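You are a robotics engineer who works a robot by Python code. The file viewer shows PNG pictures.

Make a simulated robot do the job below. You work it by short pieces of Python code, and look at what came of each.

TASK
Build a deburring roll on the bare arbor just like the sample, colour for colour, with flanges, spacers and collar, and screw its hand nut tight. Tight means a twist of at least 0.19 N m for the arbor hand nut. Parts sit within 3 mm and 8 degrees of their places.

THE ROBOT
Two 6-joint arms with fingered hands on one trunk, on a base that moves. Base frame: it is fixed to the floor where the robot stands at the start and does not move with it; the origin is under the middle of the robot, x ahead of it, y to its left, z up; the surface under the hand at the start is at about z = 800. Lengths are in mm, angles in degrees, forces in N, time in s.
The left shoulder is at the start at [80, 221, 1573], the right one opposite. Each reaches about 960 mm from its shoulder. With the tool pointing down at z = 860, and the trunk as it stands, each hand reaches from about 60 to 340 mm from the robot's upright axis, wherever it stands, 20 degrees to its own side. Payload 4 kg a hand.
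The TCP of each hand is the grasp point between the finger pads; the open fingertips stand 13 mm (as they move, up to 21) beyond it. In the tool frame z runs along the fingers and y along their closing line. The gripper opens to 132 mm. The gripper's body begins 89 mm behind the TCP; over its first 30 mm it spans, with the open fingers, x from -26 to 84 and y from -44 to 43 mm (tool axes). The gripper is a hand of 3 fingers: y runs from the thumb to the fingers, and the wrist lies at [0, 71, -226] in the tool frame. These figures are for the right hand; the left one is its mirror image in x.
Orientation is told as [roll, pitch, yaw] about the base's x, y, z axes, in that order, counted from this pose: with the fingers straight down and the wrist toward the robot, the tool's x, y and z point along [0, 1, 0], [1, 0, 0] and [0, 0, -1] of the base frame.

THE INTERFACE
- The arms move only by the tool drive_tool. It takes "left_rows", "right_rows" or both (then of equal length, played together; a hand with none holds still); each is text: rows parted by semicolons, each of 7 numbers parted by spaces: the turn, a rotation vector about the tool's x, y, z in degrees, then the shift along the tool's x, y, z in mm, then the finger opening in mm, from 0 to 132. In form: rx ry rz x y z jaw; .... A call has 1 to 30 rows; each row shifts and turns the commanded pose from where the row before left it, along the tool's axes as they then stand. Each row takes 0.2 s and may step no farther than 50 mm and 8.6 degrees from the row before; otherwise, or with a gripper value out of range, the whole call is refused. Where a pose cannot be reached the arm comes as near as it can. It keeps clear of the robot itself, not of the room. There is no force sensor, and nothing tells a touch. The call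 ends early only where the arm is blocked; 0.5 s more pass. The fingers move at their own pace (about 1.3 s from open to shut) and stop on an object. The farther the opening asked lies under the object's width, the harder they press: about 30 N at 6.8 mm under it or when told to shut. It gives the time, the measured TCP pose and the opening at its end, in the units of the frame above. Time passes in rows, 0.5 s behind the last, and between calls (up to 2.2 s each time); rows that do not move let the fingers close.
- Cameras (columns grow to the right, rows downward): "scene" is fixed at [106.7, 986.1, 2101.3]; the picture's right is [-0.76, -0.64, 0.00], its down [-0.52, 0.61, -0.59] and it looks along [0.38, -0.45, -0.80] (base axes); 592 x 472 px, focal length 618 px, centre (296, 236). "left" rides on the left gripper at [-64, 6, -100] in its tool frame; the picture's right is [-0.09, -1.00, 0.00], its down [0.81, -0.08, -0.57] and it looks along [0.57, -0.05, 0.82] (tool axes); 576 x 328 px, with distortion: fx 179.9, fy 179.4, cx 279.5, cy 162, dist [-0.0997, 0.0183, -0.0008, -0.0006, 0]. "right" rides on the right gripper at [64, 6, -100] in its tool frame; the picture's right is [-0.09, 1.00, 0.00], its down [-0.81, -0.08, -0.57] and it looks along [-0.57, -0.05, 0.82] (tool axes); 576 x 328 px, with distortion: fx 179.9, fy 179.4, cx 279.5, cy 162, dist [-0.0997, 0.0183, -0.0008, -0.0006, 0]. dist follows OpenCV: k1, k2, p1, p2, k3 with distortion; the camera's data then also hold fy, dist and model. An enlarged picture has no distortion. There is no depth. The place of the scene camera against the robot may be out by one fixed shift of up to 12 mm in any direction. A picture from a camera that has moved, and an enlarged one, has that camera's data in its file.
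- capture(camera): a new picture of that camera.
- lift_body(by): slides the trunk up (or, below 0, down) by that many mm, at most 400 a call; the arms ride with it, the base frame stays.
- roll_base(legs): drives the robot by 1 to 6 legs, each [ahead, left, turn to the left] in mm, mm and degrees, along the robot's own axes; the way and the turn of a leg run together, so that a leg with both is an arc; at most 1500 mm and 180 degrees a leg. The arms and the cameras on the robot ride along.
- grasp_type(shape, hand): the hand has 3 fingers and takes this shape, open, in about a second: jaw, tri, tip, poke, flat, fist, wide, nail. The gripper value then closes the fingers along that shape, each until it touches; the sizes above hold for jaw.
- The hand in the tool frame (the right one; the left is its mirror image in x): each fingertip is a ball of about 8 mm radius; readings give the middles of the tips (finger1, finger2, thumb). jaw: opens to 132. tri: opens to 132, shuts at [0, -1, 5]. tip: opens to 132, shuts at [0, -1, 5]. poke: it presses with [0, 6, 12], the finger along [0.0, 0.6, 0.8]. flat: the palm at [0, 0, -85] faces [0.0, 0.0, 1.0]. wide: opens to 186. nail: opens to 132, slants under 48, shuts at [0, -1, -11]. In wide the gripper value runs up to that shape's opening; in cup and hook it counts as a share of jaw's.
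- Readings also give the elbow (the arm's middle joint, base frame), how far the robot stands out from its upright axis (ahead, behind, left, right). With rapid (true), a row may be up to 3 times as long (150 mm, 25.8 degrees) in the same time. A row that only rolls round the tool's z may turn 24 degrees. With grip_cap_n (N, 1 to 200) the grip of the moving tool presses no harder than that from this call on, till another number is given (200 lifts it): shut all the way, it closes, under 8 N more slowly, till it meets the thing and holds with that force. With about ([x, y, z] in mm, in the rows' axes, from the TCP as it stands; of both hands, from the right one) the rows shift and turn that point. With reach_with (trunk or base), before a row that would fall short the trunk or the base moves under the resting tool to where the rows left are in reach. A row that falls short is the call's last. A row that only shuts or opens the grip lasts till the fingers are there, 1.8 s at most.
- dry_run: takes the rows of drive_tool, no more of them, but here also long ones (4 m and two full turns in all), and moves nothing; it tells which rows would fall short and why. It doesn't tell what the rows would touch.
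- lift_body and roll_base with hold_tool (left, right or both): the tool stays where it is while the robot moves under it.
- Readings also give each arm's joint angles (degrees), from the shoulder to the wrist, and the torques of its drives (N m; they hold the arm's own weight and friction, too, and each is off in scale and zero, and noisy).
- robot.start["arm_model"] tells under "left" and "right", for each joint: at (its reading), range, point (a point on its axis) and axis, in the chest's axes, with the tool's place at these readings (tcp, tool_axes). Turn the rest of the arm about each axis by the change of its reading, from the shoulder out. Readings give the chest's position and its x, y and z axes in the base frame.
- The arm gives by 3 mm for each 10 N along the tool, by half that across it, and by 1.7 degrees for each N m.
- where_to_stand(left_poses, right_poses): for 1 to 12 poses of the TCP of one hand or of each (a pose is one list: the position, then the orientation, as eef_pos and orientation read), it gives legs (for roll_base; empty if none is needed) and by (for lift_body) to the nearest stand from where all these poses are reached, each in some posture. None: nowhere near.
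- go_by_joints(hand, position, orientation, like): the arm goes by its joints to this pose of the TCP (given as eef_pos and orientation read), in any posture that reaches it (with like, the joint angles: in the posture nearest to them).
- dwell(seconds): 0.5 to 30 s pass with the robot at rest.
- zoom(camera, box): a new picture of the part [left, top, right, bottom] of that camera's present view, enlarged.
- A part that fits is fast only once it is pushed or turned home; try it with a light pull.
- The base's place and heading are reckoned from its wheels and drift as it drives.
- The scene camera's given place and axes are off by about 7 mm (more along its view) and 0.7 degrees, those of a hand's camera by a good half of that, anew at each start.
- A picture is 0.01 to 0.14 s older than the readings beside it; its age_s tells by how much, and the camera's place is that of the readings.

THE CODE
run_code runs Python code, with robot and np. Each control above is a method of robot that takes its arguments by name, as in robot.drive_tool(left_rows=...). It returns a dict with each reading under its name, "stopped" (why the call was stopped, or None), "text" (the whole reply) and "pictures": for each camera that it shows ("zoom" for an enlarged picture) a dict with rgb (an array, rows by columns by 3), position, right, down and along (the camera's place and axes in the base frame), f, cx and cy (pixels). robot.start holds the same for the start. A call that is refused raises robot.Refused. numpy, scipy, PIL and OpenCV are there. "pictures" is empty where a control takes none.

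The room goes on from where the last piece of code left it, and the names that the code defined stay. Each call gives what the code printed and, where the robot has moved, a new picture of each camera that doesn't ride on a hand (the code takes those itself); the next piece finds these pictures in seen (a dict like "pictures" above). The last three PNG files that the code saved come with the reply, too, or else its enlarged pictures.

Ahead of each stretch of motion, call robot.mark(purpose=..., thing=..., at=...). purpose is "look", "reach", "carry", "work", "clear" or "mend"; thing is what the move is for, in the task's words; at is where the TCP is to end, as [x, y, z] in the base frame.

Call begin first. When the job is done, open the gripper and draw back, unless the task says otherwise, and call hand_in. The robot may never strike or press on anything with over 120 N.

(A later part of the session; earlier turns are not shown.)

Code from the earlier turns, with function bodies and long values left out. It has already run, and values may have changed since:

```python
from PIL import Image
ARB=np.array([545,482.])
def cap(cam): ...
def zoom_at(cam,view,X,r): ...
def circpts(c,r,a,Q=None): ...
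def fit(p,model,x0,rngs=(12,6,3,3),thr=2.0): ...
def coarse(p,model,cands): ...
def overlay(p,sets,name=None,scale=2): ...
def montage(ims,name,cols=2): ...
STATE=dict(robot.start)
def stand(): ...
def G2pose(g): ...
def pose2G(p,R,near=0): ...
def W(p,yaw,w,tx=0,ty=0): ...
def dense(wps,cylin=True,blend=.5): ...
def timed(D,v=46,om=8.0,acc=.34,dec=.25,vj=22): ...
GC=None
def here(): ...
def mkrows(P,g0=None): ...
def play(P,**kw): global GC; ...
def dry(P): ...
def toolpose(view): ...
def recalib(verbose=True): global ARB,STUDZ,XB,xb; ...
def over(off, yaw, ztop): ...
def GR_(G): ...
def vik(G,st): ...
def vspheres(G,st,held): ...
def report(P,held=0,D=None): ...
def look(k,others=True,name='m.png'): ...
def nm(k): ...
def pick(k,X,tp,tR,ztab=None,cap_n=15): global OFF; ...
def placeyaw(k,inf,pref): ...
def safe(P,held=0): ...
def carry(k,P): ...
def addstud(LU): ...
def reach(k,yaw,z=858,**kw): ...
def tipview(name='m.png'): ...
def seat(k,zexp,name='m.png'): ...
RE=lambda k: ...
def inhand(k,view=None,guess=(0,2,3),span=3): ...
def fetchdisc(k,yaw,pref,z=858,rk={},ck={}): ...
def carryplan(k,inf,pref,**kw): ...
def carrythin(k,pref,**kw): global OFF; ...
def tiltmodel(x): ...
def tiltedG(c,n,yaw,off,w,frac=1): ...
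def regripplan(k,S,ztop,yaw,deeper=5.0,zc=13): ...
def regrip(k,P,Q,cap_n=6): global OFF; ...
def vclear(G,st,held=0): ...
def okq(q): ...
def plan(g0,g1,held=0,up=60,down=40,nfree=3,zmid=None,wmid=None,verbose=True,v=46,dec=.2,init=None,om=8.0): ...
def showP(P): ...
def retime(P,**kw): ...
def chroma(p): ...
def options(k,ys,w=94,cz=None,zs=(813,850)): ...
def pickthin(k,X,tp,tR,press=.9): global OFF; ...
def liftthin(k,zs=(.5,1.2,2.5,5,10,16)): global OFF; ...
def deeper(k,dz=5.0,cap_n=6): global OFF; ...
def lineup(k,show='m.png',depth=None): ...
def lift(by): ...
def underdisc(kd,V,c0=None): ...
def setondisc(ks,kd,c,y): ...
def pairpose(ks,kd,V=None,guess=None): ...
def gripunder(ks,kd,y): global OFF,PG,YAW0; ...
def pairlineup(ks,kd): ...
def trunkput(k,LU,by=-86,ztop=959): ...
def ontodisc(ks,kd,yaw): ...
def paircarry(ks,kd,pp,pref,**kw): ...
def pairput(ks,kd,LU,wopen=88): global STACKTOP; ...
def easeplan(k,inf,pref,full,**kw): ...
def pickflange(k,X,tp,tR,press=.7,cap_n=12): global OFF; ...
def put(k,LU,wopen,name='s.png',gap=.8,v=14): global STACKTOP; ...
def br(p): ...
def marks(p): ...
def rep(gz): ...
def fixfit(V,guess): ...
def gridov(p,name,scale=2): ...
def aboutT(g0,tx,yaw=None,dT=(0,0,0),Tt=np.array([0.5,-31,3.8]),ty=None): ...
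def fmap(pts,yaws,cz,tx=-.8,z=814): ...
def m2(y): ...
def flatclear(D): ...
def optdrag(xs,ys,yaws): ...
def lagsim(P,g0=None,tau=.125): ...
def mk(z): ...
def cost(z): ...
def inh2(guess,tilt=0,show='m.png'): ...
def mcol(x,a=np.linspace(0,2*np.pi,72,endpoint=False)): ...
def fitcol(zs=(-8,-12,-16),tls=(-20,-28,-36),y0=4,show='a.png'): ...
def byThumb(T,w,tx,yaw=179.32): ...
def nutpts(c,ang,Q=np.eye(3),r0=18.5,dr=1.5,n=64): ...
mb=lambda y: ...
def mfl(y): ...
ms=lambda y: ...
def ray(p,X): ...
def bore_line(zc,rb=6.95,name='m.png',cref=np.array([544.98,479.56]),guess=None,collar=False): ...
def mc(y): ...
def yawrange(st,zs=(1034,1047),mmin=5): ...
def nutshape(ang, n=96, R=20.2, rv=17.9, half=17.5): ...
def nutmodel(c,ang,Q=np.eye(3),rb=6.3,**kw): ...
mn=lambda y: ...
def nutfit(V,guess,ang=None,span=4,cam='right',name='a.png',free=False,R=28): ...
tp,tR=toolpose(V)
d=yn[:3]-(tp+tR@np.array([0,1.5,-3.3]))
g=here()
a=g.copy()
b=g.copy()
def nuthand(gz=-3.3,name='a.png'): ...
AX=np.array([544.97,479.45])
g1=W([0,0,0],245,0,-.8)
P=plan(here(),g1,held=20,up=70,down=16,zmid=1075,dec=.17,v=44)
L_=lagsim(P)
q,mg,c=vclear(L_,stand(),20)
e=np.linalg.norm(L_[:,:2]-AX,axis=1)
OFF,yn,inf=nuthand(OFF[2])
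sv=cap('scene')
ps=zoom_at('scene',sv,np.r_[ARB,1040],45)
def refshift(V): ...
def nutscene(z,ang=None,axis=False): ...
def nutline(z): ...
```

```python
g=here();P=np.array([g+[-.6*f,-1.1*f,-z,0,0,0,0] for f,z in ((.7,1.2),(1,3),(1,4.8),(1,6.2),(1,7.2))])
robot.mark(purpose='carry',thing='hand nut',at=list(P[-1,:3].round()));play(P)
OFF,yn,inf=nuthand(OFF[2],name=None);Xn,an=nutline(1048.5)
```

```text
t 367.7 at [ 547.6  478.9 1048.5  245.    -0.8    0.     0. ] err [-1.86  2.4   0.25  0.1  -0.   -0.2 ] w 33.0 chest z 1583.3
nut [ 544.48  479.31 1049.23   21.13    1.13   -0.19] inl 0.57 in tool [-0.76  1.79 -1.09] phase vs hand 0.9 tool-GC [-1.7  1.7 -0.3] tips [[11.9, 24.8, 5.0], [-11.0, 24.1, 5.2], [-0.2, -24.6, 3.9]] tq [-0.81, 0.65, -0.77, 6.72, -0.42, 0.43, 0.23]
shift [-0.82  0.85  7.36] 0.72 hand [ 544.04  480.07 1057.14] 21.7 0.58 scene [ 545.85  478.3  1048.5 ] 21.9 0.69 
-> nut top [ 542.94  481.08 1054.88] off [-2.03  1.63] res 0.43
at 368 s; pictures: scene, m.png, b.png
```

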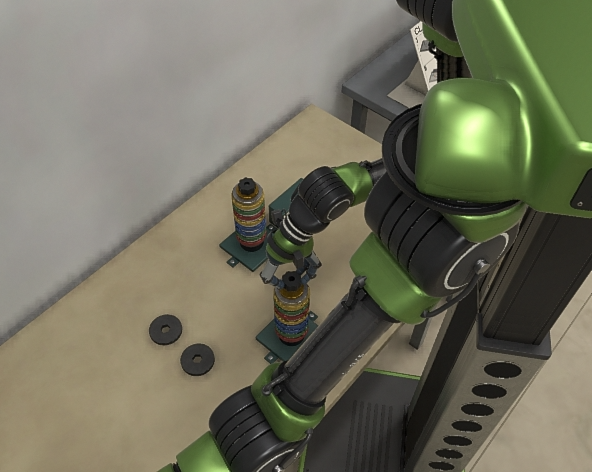

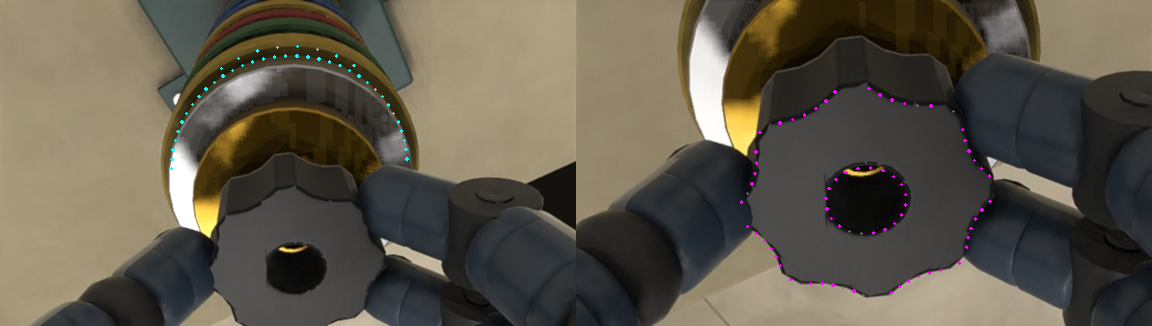

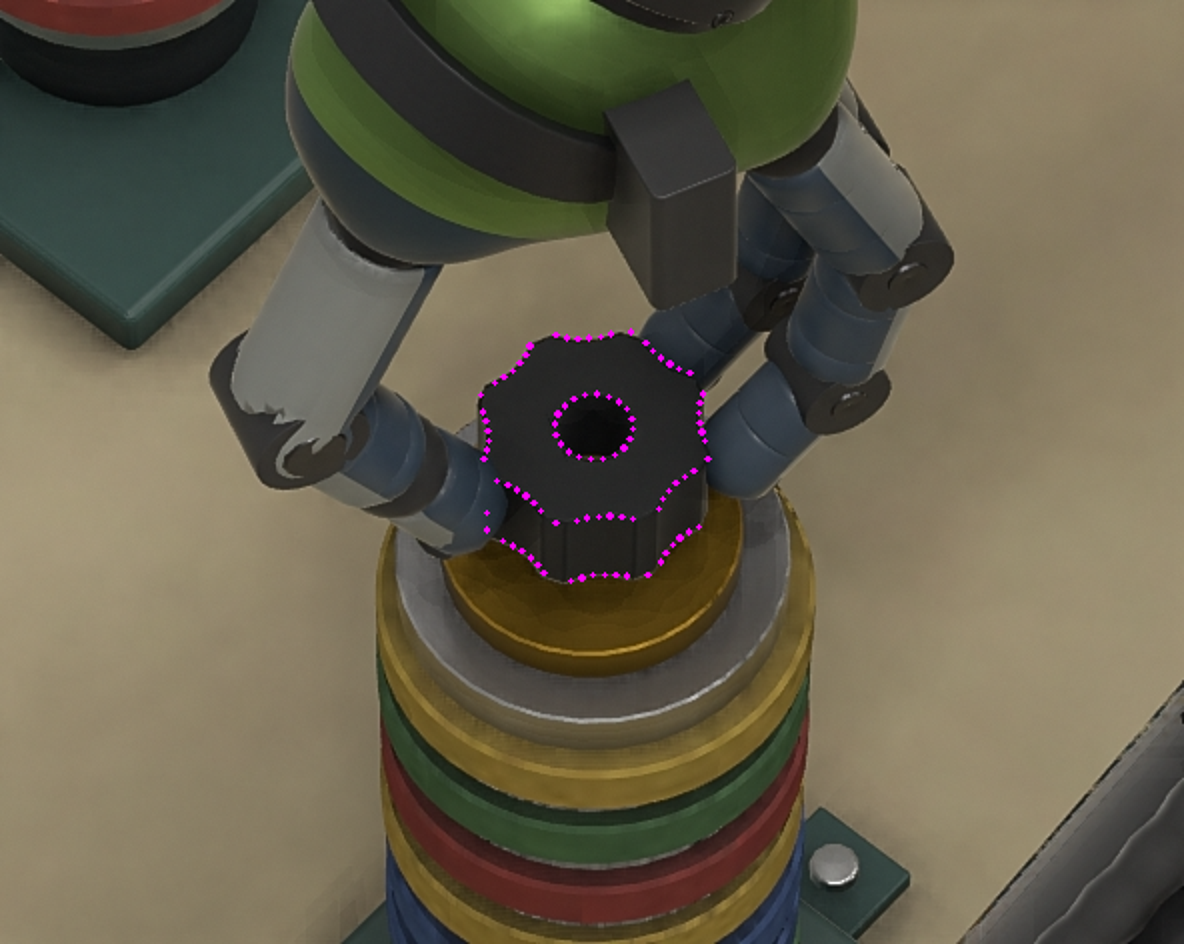

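```python
def refshift(V):
    pf=zoom_at('right',V,np.r_[ARB,1014],46);vv=pf['position']-np.r_[ARB,1012];b0=np.arctan2(vv[1],vv[0]);cf=np.array([544.98,479.56]);cc=np.array([.35,.3])
    def mf(y):
        L=[circpts([y[0],y[1],1011.8+y[2]],33.75,b0+np.linspace(-1.45,1.45,70)),circpts([y[0],y[1],1002.2+y[2]],34,b0+np.linspace(-.6,.6,16)),circpts([y[0]+cc[0],y[1]+cc[1],1019.4+y[2]],25.7,b0+np.linspace(-1.3,1.3,50)),circpts([y[0],y[1],1001.8+y[2]],37.3,b0+np.linspace(-1.2,1.2,30))]
        return np.concatenate([l[0] for l in L]),np.concatenate([l[1] for l in L])
    gq=np.arange(-3,3.1,.4);y=coarse(pf,mf,[[cf[0]+i,cf[1]+j,z] for i in gq for j in gq for z in (-2,0,2)]);y3,i1=fit(pf,mf,y,(2,1.5,1.5),thr=1.2)
    overlay(pf,[(i1['uv'][::2],'cyan')],'c.png',scale=2)
    return np.r_[cf-y3[:2],-y3[2]],overlay(pf,[(i1['uv'][::2],'cyan')],scale=1),i1['inl']
Xn,an=nutline(1050)
```

```text
shift [-0.96  1.25  3.4 ] 0.38 hand [ 543.87  480.48 1053.12] 21.7 0.55 scene [ 545.19  479.03 1050.  ] 21.9 0.67 
-> nut top [ 543.88  480.52 1053.08] off [-1.09  1.07] res 0.04
at 368 s; pictures: c.png, m.png, b.png
```

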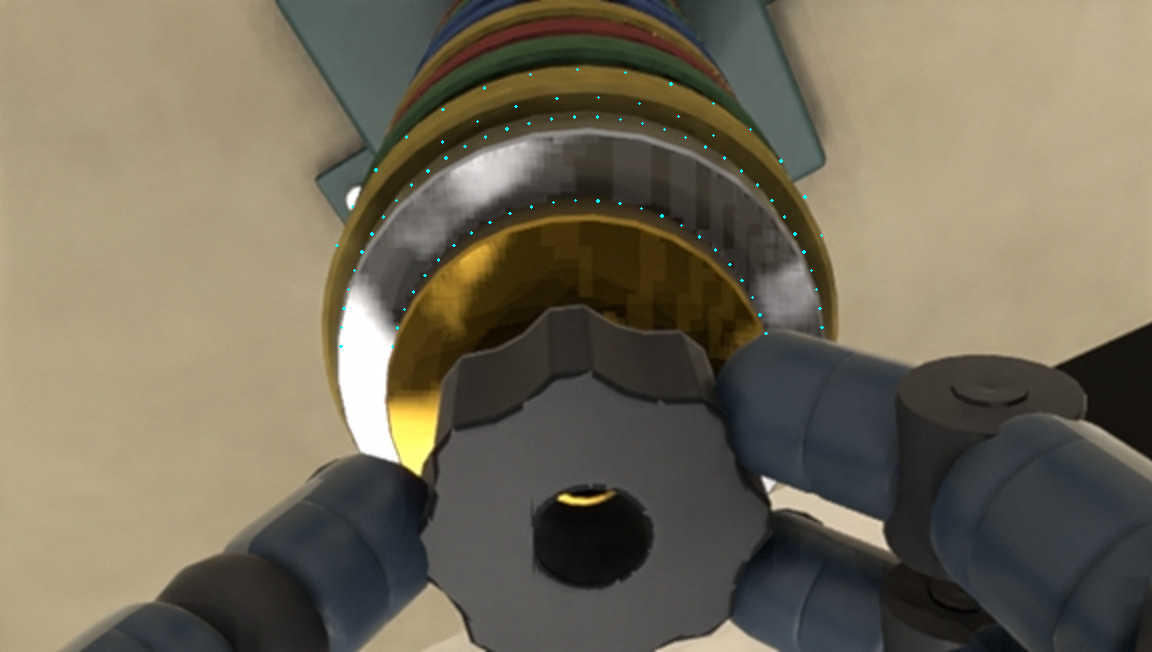

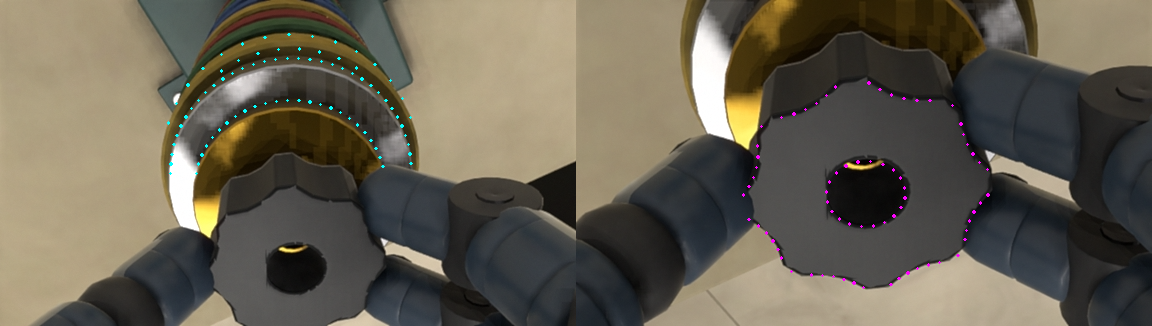

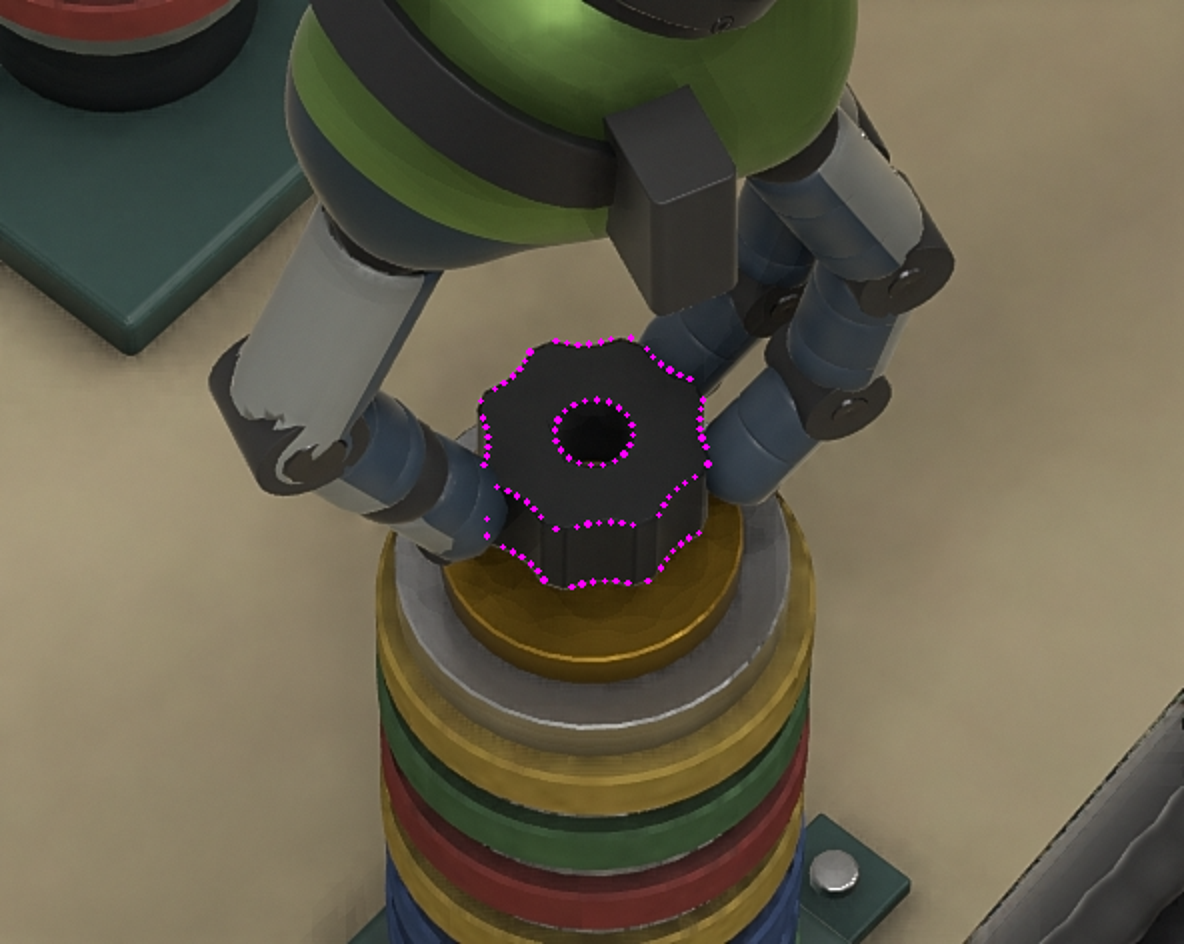

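```python
def refshift(V):
    pf=zoom_at('right',V,np.r_[ARB,1014],46);vv=pf['position']-np.r_[ARB,1012];b0=np.arctan2(vv[1],vv[0]);cf=np.array([544.98,479.56]);cc=np.array([.35,.3])
    def mf(y):
        c=np.array(y[:2]);L=[circpts(np.r_[c,1011.8+y[2]],33.8,b0+np.linspace(-1.5,1.5,70)),circpts(np.r_[c,1002.2+y[2]],34,b0+np.linspace(-.6,.6,20)),circpts(np.r_[c+cc,1019.4+y[2]],25.75,b0+np.linspace(-1.4,1.4,50)),circpts(np.r_[c+cc,1012.2+y[2]],26,b0+np.linspace(-.6,.6,20))]
        return np.concatenate([l[0] for l in L]),np.concatenate([l[1] for l in L])
    best=None;gq=np.arange(-1,1.1,.5)
    for s in (-2.5,0,2.5):
      for z in (-1.5,1.5):
        c0=cf+s*np.array([np.cos(b0),np.sin(b0)]);y=coarse(pf,mf,[[c0[0]+i,c0[1]+j,z] for i in gq*1.5 for j in gq*1.5]);y3,i1=fit(pf,mf,y,(3,2,1.5),thr=.8)
        if best is None or i1['inl']>best[1]['inl']: best=(y3,i1)
    y3,i1=best;overlay(pf,[(i1['uv'][::2],'cyan')],'c.png',scale=2)
    return np.r_[cf-y3[:2],-y3[2]],overlay(pf,[(i1['uv'][::2],'cyan')],scale=1),i1['inl']
Xn,an=nutline(1050)
```

```text
shift [-0.33  0.83  0.45] 0.70 hand [ 544.5   480.07 1050.17] 21.7 0.57 scene [ 545.19  479.02 1050.  ] 21.9 0.65 
-> nut top [ 544.88  479.67 1051.  ] off [-0.09  0.22] res 0.19
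at 368 s; pictures: c.png, m.png, b.png
```

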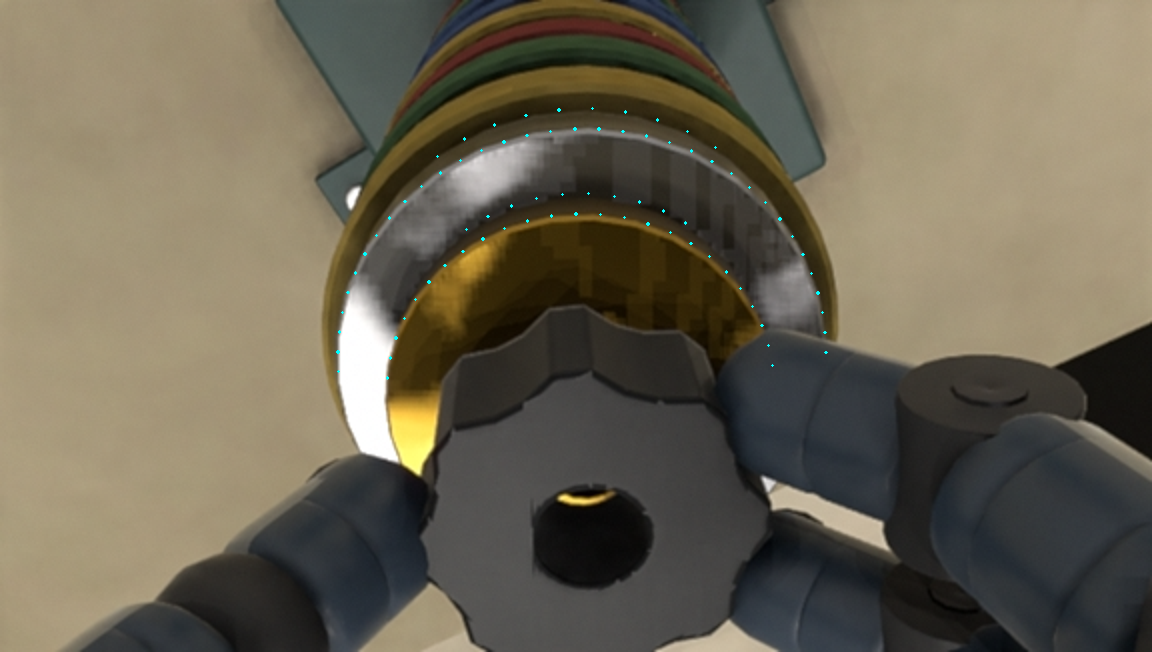

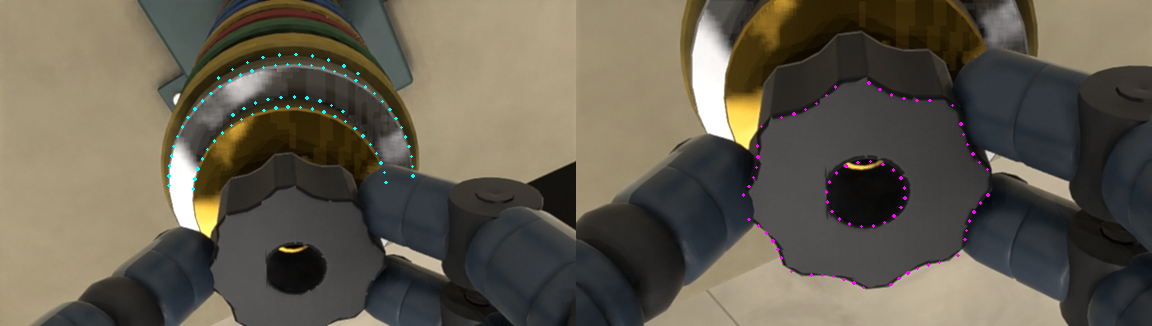

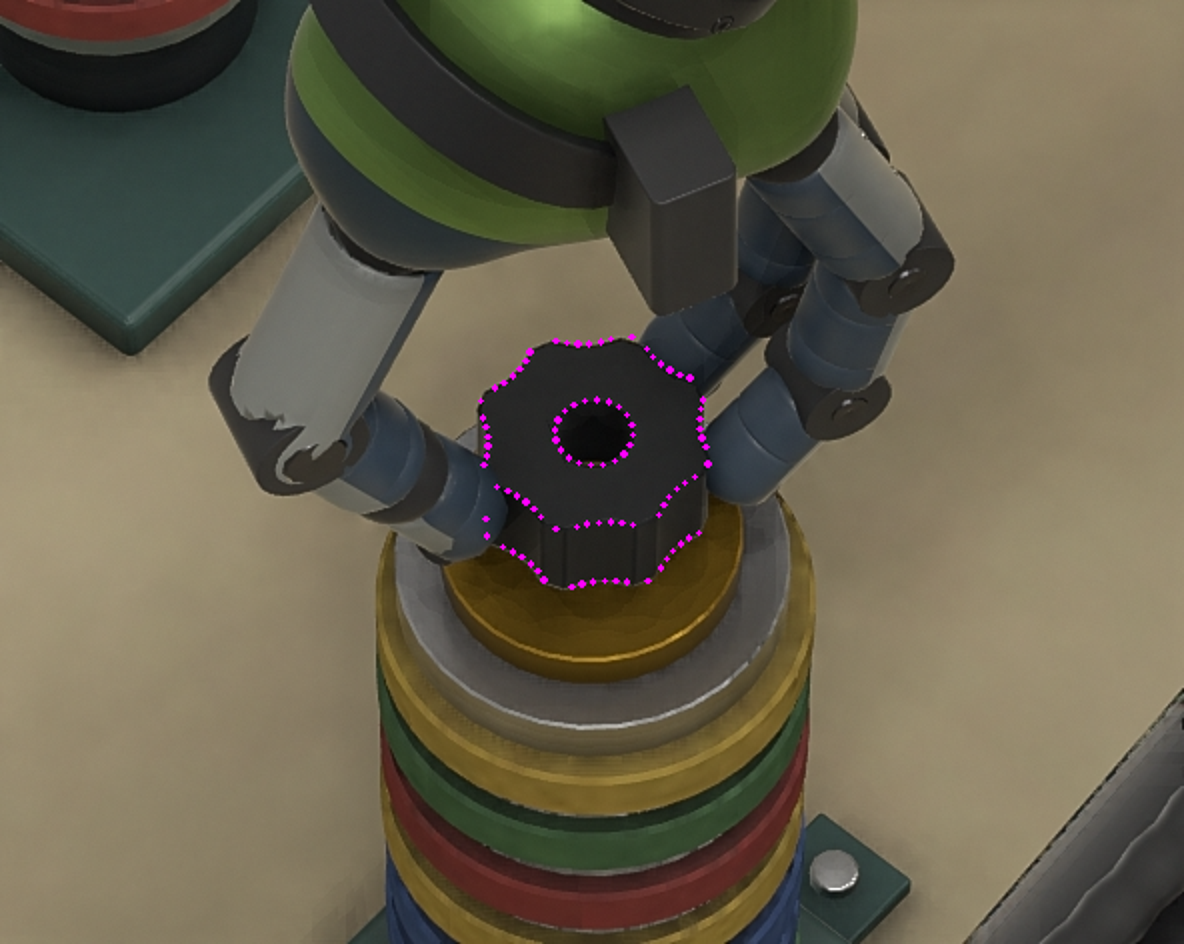

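```python
g=here();P=np.array([g+[0,0,-z,0,0,0,0] for z in (1,2.2,3.3,4)])
robot.mark(purpose='carry',thing='hand nut',at=list(P[-1,:3].round()));play(P)
OFF,yn,inf=nuthand(OFF[2],name=None);Xn,an=nutline(1048);Xa,aa,ia=nutscene(1048,an,axis=True);print('on axis',Xa.round(2),aa,ia['lat'],ia['inl'])
```

```text
t 368.6 at [ 547.6  478.9 1044.5  245.    -0.8    0.     0. ] err [-2.16  2.   -0.65  0.1  -0.   -0.2 ] w 33.0 chest z 1583.4
nut [ 545.4   480.76 1044.01   21.12    1.02    0.24] inl 0.57 in tool [-1.7   1.27 -0.19] phase vs hand 1.0 tool-GC [-0.1  2.3 -0.7] tips [[11.9, 24.8, 5.0], [-11.0, 24.1, 5.2], [-0.4, -24.5, 4.1]] tq [-0.08, 0.34, -0.69, 5.21, -0.51, 0.13, 0.06]
shift [-2.89 -0.3  -1.82] 0.63 hand [ 542.95  480.29 1042.93] 21.4 0.53 scene [ 544.38  480.09 1048.  ] 21.4 0.71 
-> nut top [ 545.06  479.25 1046.34] off [ 0.09 -0.2 ] res 0.02
on axis [ 544.88  479.37 1046.69] 21.984813313070827 0.11829732854996255 0.6827956989247311
at 369 s; pictures: scene, c.png, m.png, b.png
```

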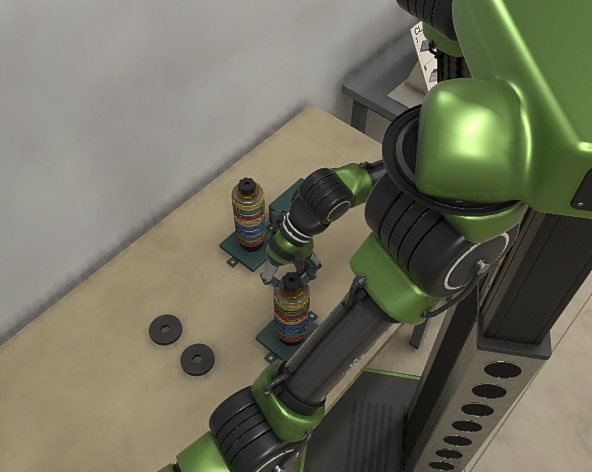

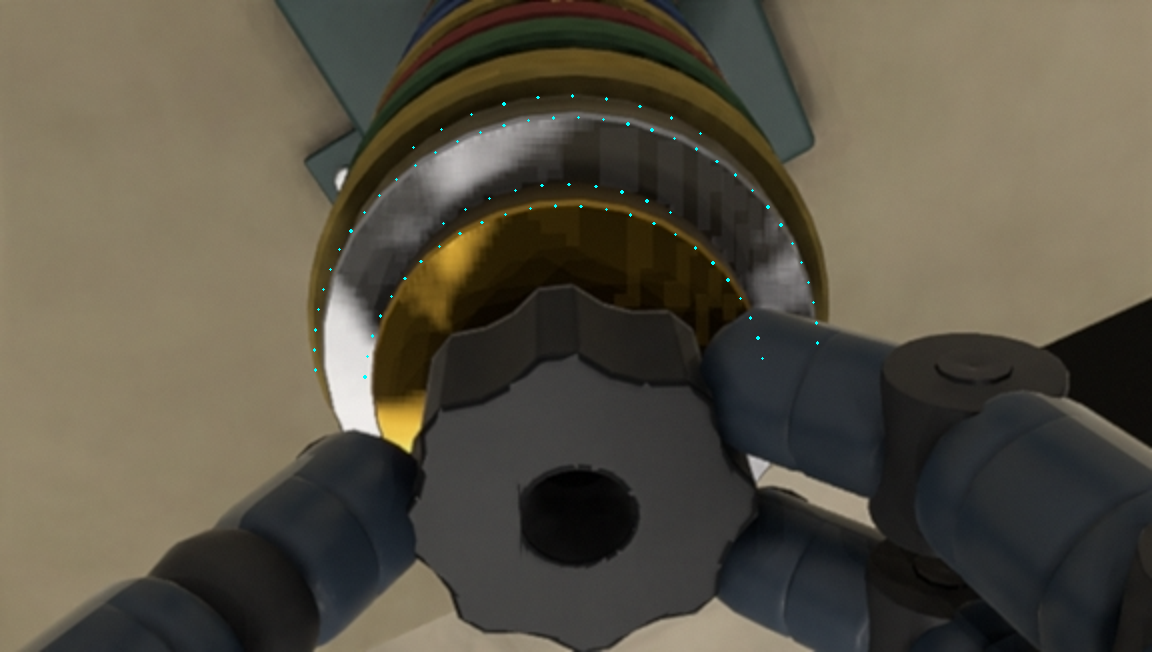

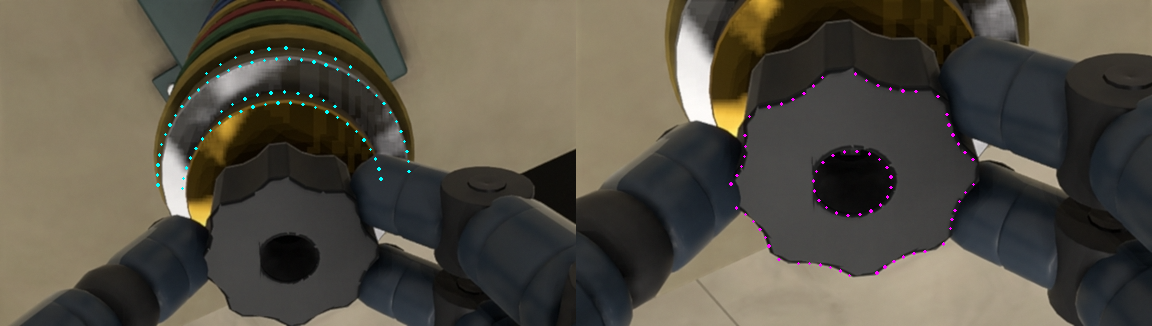

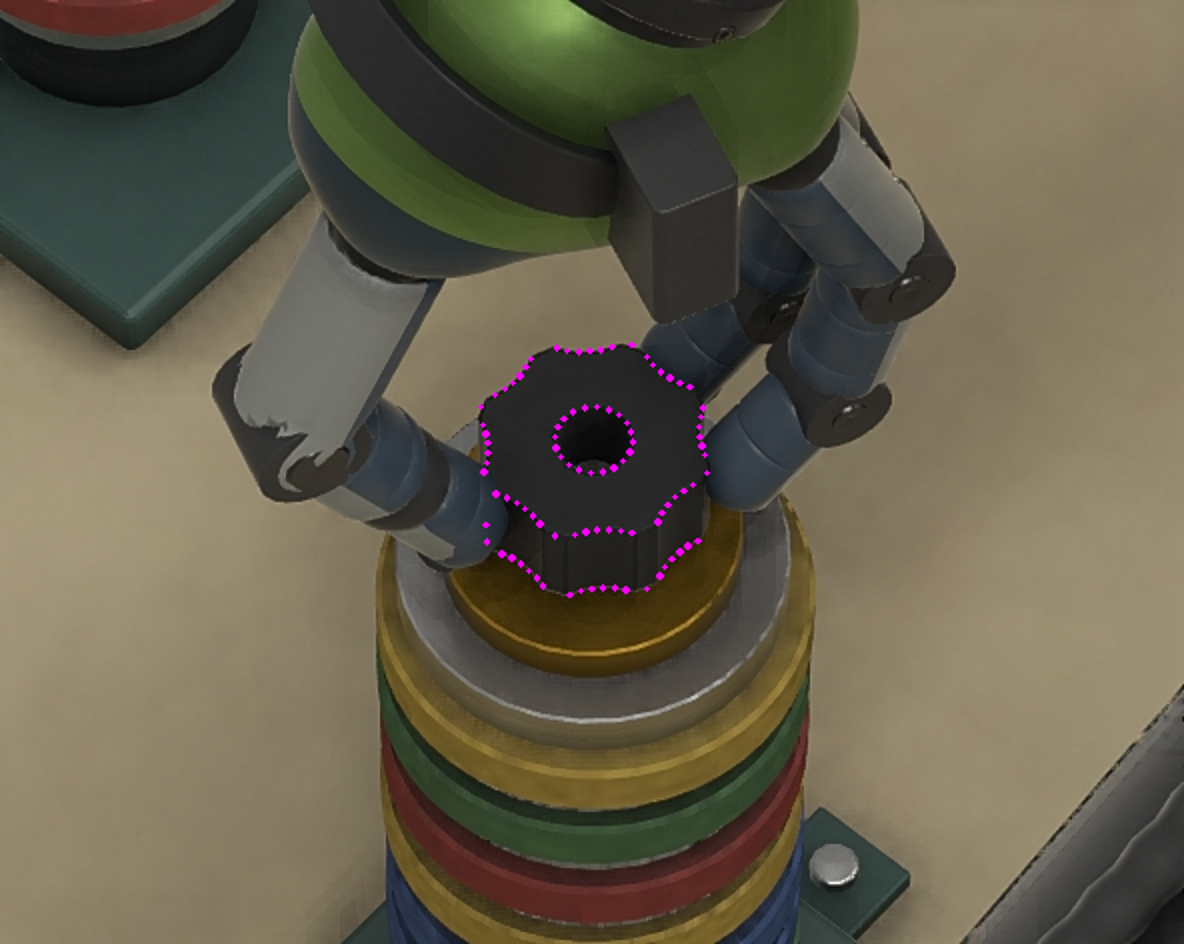

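```python
g=here();P=np.array([g+[0,0,-z,0,0,0,0] for z in (1,2,2.5)])
robot.mark(purpose='carry',thing='hand nut',at=list(P[-1,:3].round()));play(P)
def nz(z,ang=None,save='b.png'):
    Xa,aa,ia=nutscene(z,ang,axis=True);print('nut top %.2f phase %.1f lateral %.2f inl %.2f'%(Xa[2],aa%45,ia['lat'],ia['inl']),'tq',STATE['right_joint torques'],'q',STATE['right_joint angles'])
    if save: ia['im'].save(save)
    return Xa[2],aa
zn,an=nz(1045,an);OFF,yn,inf=nuthand(OFF[2],name=None)
```

```text
t 369.5 at [ 547.6  478.9 1042.   245.    -0.8    0.     0. ] err [-1.56  2.7   2.35  0.1  -0.   -0.2 ] w 32.8 chest z 1583.4
nut top 1046.70 phase 21.5 lateral 0.10 inl 0.69 tq [-1.08, -2.0, -0.76, 2.45, -0.17, 0.04, 0.35] q [-47.8, -25.1, 0.0, 128.6, -9.0, -65.1, -165.9]
nut [ 544.22  480.22 1044.44   21.13    1.03    0.25] inl 0.58 in tool [-1.59  1.27 -0.93] phase vs hand 1.0 tool-GC [-1.4  1.8  1.5] tips [[11.9, 24.8, 5.0], [-11.4, 24.9, 4.2], [-0.4, -24.5, 4.1]] tq [-1.08, -2.0, -0.76, 2.45, -0.17, 0.04, 0.35]
at 369 s; pictures: scene, b.png
```

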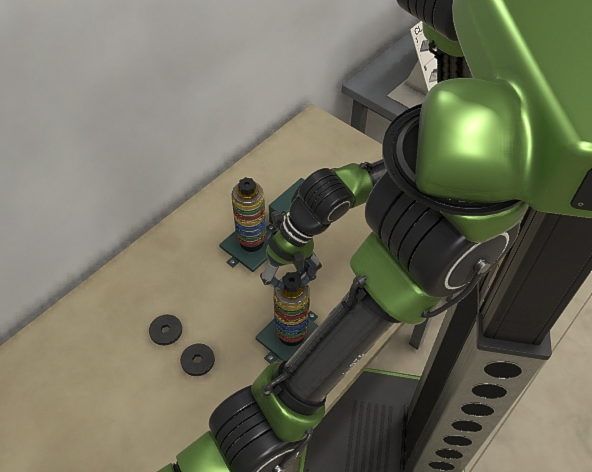

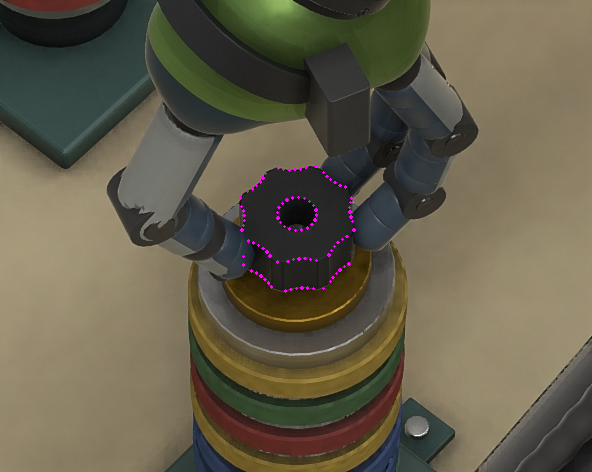

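```python
ON=np.array([-.8,1.9,-1.0])
def gnut(yaw,z,w,tx=-.8,on=None):
    on=ON if on is None else on
    g=W([0,0,z],yaw,w,tx);o=G2pose(g)[1]@np.r_[on[:2],4.5];b=np.array([np.interp(yaw,[160,188,245],[-2.3,-2.1,-1.2]),np.interp(yaw,[160,188,245],[.9,1.2,1.8])])
    g[:2]=AX-o[:2]-b;return g
print(gnut(245,1042,0),GC)
ys=[242,234,222,208,194,181,170,163,161]
P=np.array([gnut(y,1042.8-.4*(245-y)/84,0) for y in ys]);q=vik(P,stand())[0];print(q[-1].round(1))
print(robot.dry_run(right_rows=mkrows(P))['text'][:200])
robot.mark(purpose='work',thing='hand nut',at=list(P[-1,:3].round()));play(P,rapid=True)
zn,an=nz(1046);OFF,yn,inf=nuthand(OFF[2],name='a.png')
```

```text
[ 547.72  479.09 1042.    245.     -0.8     0.      0.  ] [ 547.56  478.9  1041.95  245.     -0.8     0.      0.  ]
[ -57.1  -12.1    0.   118.4  -40.9 -113.   -88. ]
every row is in reach
right fingertips at the last pose, as now bent (base frame): [[521.0, 475.0, 1036.0], [528.0, 498.0, 1037.0], [570.0, 471.0, 1036.0]]
t 371.7 at [ 548.9  477.1 1042.4  161.    -0.8    0.     0. ] err [-2.46  1.96  1.3  -0.1  -0.3  -0.  ] w 33.2 chest z 1583.4
Traceback (most recent call last):
  File "code158", line 4, in nz
    Xa,aa,ia=nutscene(z,ang,axis=True);print('nut top %.2f phase %.1f lateral %.2f inl %.2f'%(Xa[2],aa%45,ia['lat'],ia['inl']),'tq',STATE['right_joint torques'],'q',STATE['right_joint angles'])
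             ~~~~~~~~^^^^^^^^^^^^^^^^^
  File "code153", line 16, in nutscene
    y=coarse(p,m,cand);y,i=fit(p,m,y,(3,2,1.5),thr=1.0)
                           ~~~^^^^^^^^^^^^^^^^^^^^^^^^^
  File "code16", line 47, in fit
    r=least_squares(f,x,loss='cauchy',f_scale=max(rng/6,.6));x=r.x
  File "code16", line 46, in <lambda>
    f=lambda x:((proj(p,model(x)[0])-E)*n).sum(1)[ok]
                 ~~~~~~~~~~~~~~~~~~~^~
ValueError: operands could not be broadcast together with shapes (188,2) (187,2)
at 372 s; pictures: scene, 954_zoom.png
```

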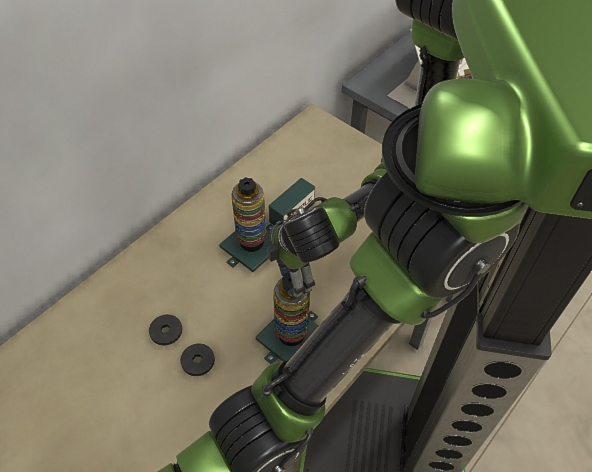

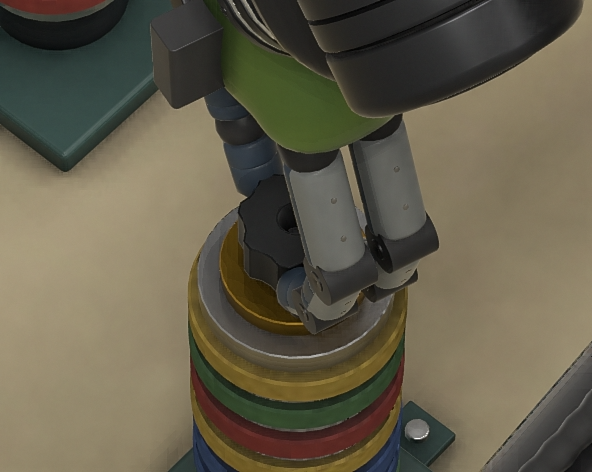

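```python
def nutscene(z,ang=None,axis=False,left=False,dzs=np.arange(-4,4.1,.4)):
    sv=cap('scene');p=zoom_at('scene',sv,np.r_[AX,z-6],34);vv=p['position']-np.r_[AX,z];b0=np.arctan2(vv[1],vv[0]);lat=np.array([-np.sin(b0),np.cos(b0)]);e0=np.array([np.cos(b0),np.sin(b0)])
    cen=(lambda y:np.r_[AX+lat*y[0],y[1]]) if axis else (lambda y:np.r_[y[0],y[1],z])
    def mk(a0):
        P0=nutmodel([0,0,0],a0,rb=6.5,R=20.0,rv=17.7)[0];Q0=nutshape(a0)[0];k=(Q0[:,:2]@e0)>5;k0=np.ones(len(P0),bool)
        if left: k&=(Q0[:,:2]@lat)<-7;k0=(P0[:,:2]@lat)<-4
        def m(y):
            c=cen(y);P,T=nutmodel(c,y[2],rb=6.5,R=20.0,rv=17.7);P2,T2=nutshape(y[2],R=20.1,rv=17.9)
            return np.r_[P[k0],(c-[0,0,18]+P2)[k]],np.r_[T[k0],T2[k]]
        return m
    best=None
    for a in (np.arange(0,45,7.5) if ang is None else [ang]):
        m=mk(a);angs=a+np.arange(-4.5,4.6,3)
        cand=[[l,z+dz,b] for l in (-.3,.3) for dz in dzs for b in angs] if axis else [[AX[0]+i,AX[1]+j,b] for i in np.arange(-3,3.1,.6) for j in np.arange(-3,3.1,.6) for b in angs]
        y=coarse(p,m,cand);y,i=fit(p,m,y,(3,2,1.5),thr=1.0)
        if best is None or i['inl']>best[1]['inl']: best=(y,i)
    y,i=best
    return cen(y),y[2],dict(i,p=p,im=overlay(p,[(i['uv'][::2],'magenta')],scale=1),lat=y[0])
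def nz(z,ang=None,save='b.png',left=None):
    Xa,aa,ia=nutscene(z,ang,axis=True,left=GC[3]<205 if left is None else left);print('nut top %.2f phase %.1f lateral %.2f inl %.2f'%(Xa[2],aa%45,ia['lat'],ia['inl']),'tq',STATE['right_joint torques'],'q',STATE['right_joint angles'])
    if save: ia['im'].resize((1184,944),Image.BICUBIC).save(save)
    return Xa[2],aa
zn,an=nz(1046);OFF,yn,inf=nuthand(OFF[2],name='a.png')
```

```text
nut top 1046.13 phase 28.1 lateral -0.41 inl 0.83 tq [-0.08, 2.78, -0.9, 3.69, -0.39, -0.06, 0.23] q [-57.6, -12.7, 0.0, 119.3, -41.0, -113.4, -87.6]
nut [ 545.4   479.75 1046.98   27.93   -1.26    0.98] inl 0.69 in tool [ 0.08  1.37 -3.37] phase vs hand 2.0 tool-GC [-2.2  2.3  1.2] tips [[11.6, 23.1, 5.5], [-11.4, 24.9, 4.2], [-0.4, -24.5, 4.1]] tq [-0.08, 2.78, -0.9, 3.69, -0.39, -0.06, 0.23]
at 372 s; pictures: b.png, a.png
```

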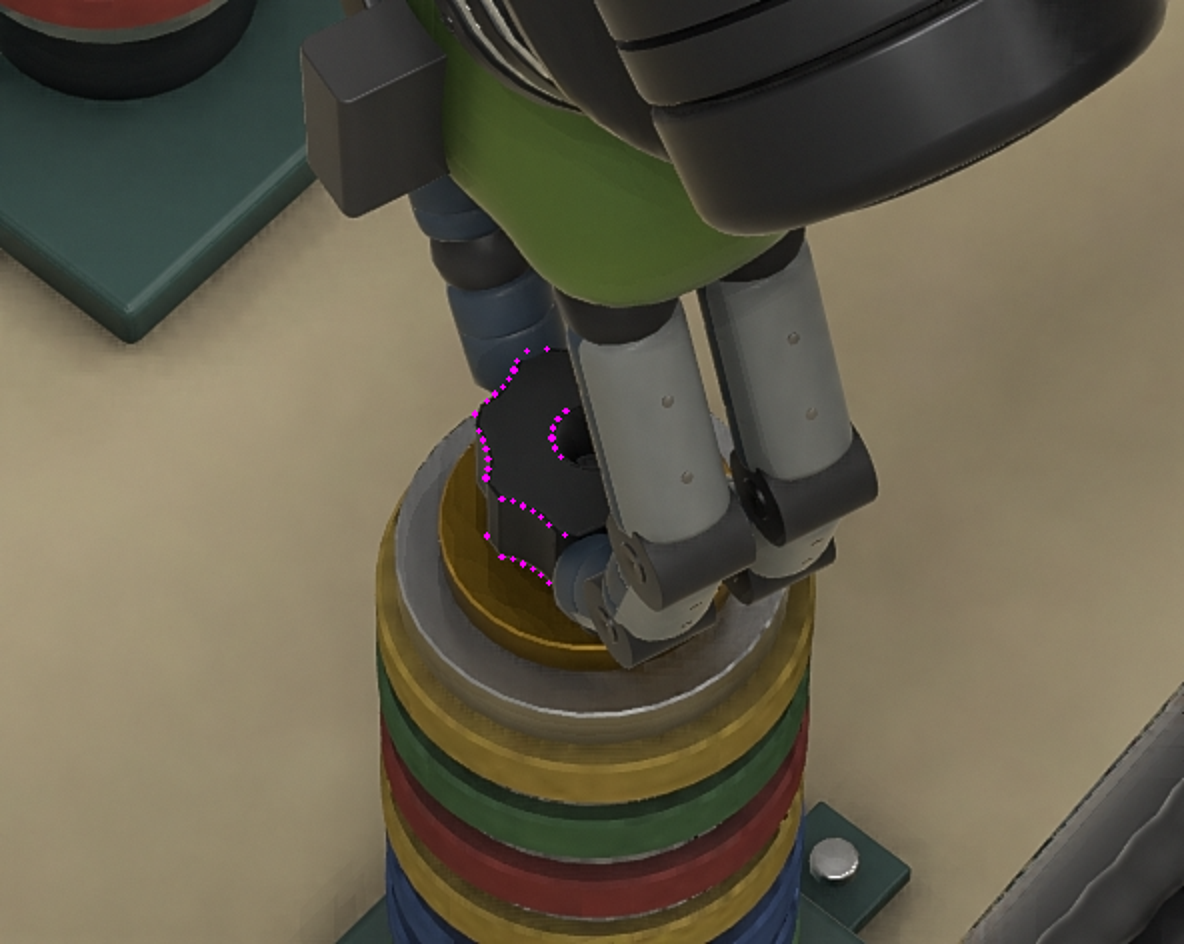

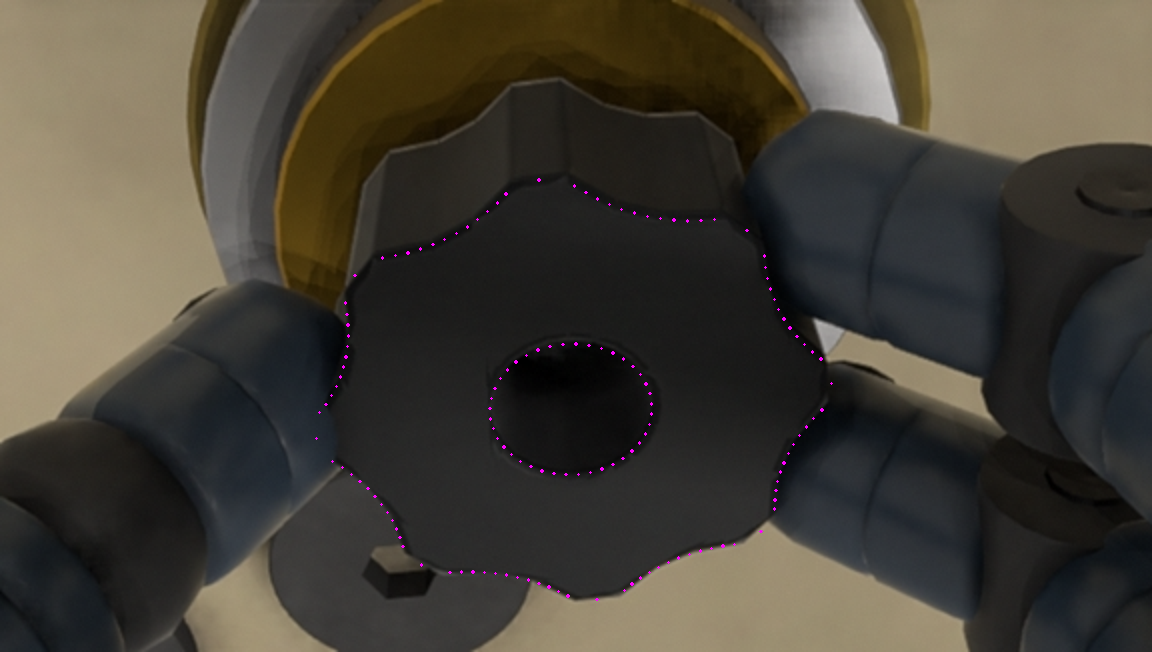

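```python
ON=np.array([-.5,1.6,-1.0]);YA,YB=246,160
def back(z0,z1,w=48):
    return [gnut(YB,z0,w)]+[gnut(y,z0+(z1-z0)*min(1,f*2),w) for y,f in ((172,.15),(194,.4),(217,.66),(236,.88),(YA,1))]
def fwd(z,dz):
    return [gnut(YA,z,0)]+[gnut(y,z-dz*(YA-y)/(YA-YB),0) for y in (238,222,203,184,169,YB)]
o=here();o[6]=48
robot.mark(purpose='work',thing='hand nut',at=[547,479,1043])
P=np.array([o]+back(1042.4,1043.6)[1:]+[gnut(YA,1043.6,48)]+fwd(1043.6,1.0)+[gnut(YB,1042.6,0)]+back(1042.6,1043.2));print(len(P));t0=STATE['t']
play(P,rapid=True);zn,an=nz(1045.5,save=None)
P=np.array(fwd(1043.2,1.0)+[gnut(YB,1042.2,0)]+back(1042.2,1042.8))
play(P,rapid=True);zn,an=nz(1045);OFF,yn,inf=nuthand(-2,name='a.png')
```

```text
21
t 378.7 at [ 547.3  479.  1043.2  246.    -0.8    0.    48. ] err [-2.1   2.13 -1.4   0.2  -0.1   0.2 ] w 48.6 chest z 1583.3
nut top 1045.85 phase 33.8 lateral 0.10 inl 0.75 tq [-0.05, 0.45, -0.93, 7.1, -0.31, 0.42, 0.14] q [-47.8, -25.0, 0.0, 128.3, -8.4, -65.0, -167.1]
t 383.9 at [ 547.3  479.  1042.8  246.    -0.8    0.    48. ] err [-1.7   1.73 -2.7  -0.2  -0.   -0.3 ] w 47.4 chest z 1583.3
nut top 1045.42 phase 37.9 lateral 0.04 inl 0.79 tq [-0.06, 0.53, -0.83, 7.33, -0.3, 0.4, 0.12] q [-47.4, -25.1, 0.0, 128.2, -8.0, -64.6, -167.0]
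nut [ 546.3   479.71 1044.76   37.06   -0.45   -0.74] inl 0.56 in tool [-0.16  1.96 -4.28] phase vs hand 16.3 tool-GC [-0.1  2.4 -2.3] tips [[12.3, 31.1, 5.1], [-11.5, 32.2, 4.9], [-0.2, -32.2, 4.1]] tq [-0.06, 0.53, -0.83, 7.33, -0.3, 0.4, 0.12]
at 384 s; pictures: scene, b.png, a.png
```

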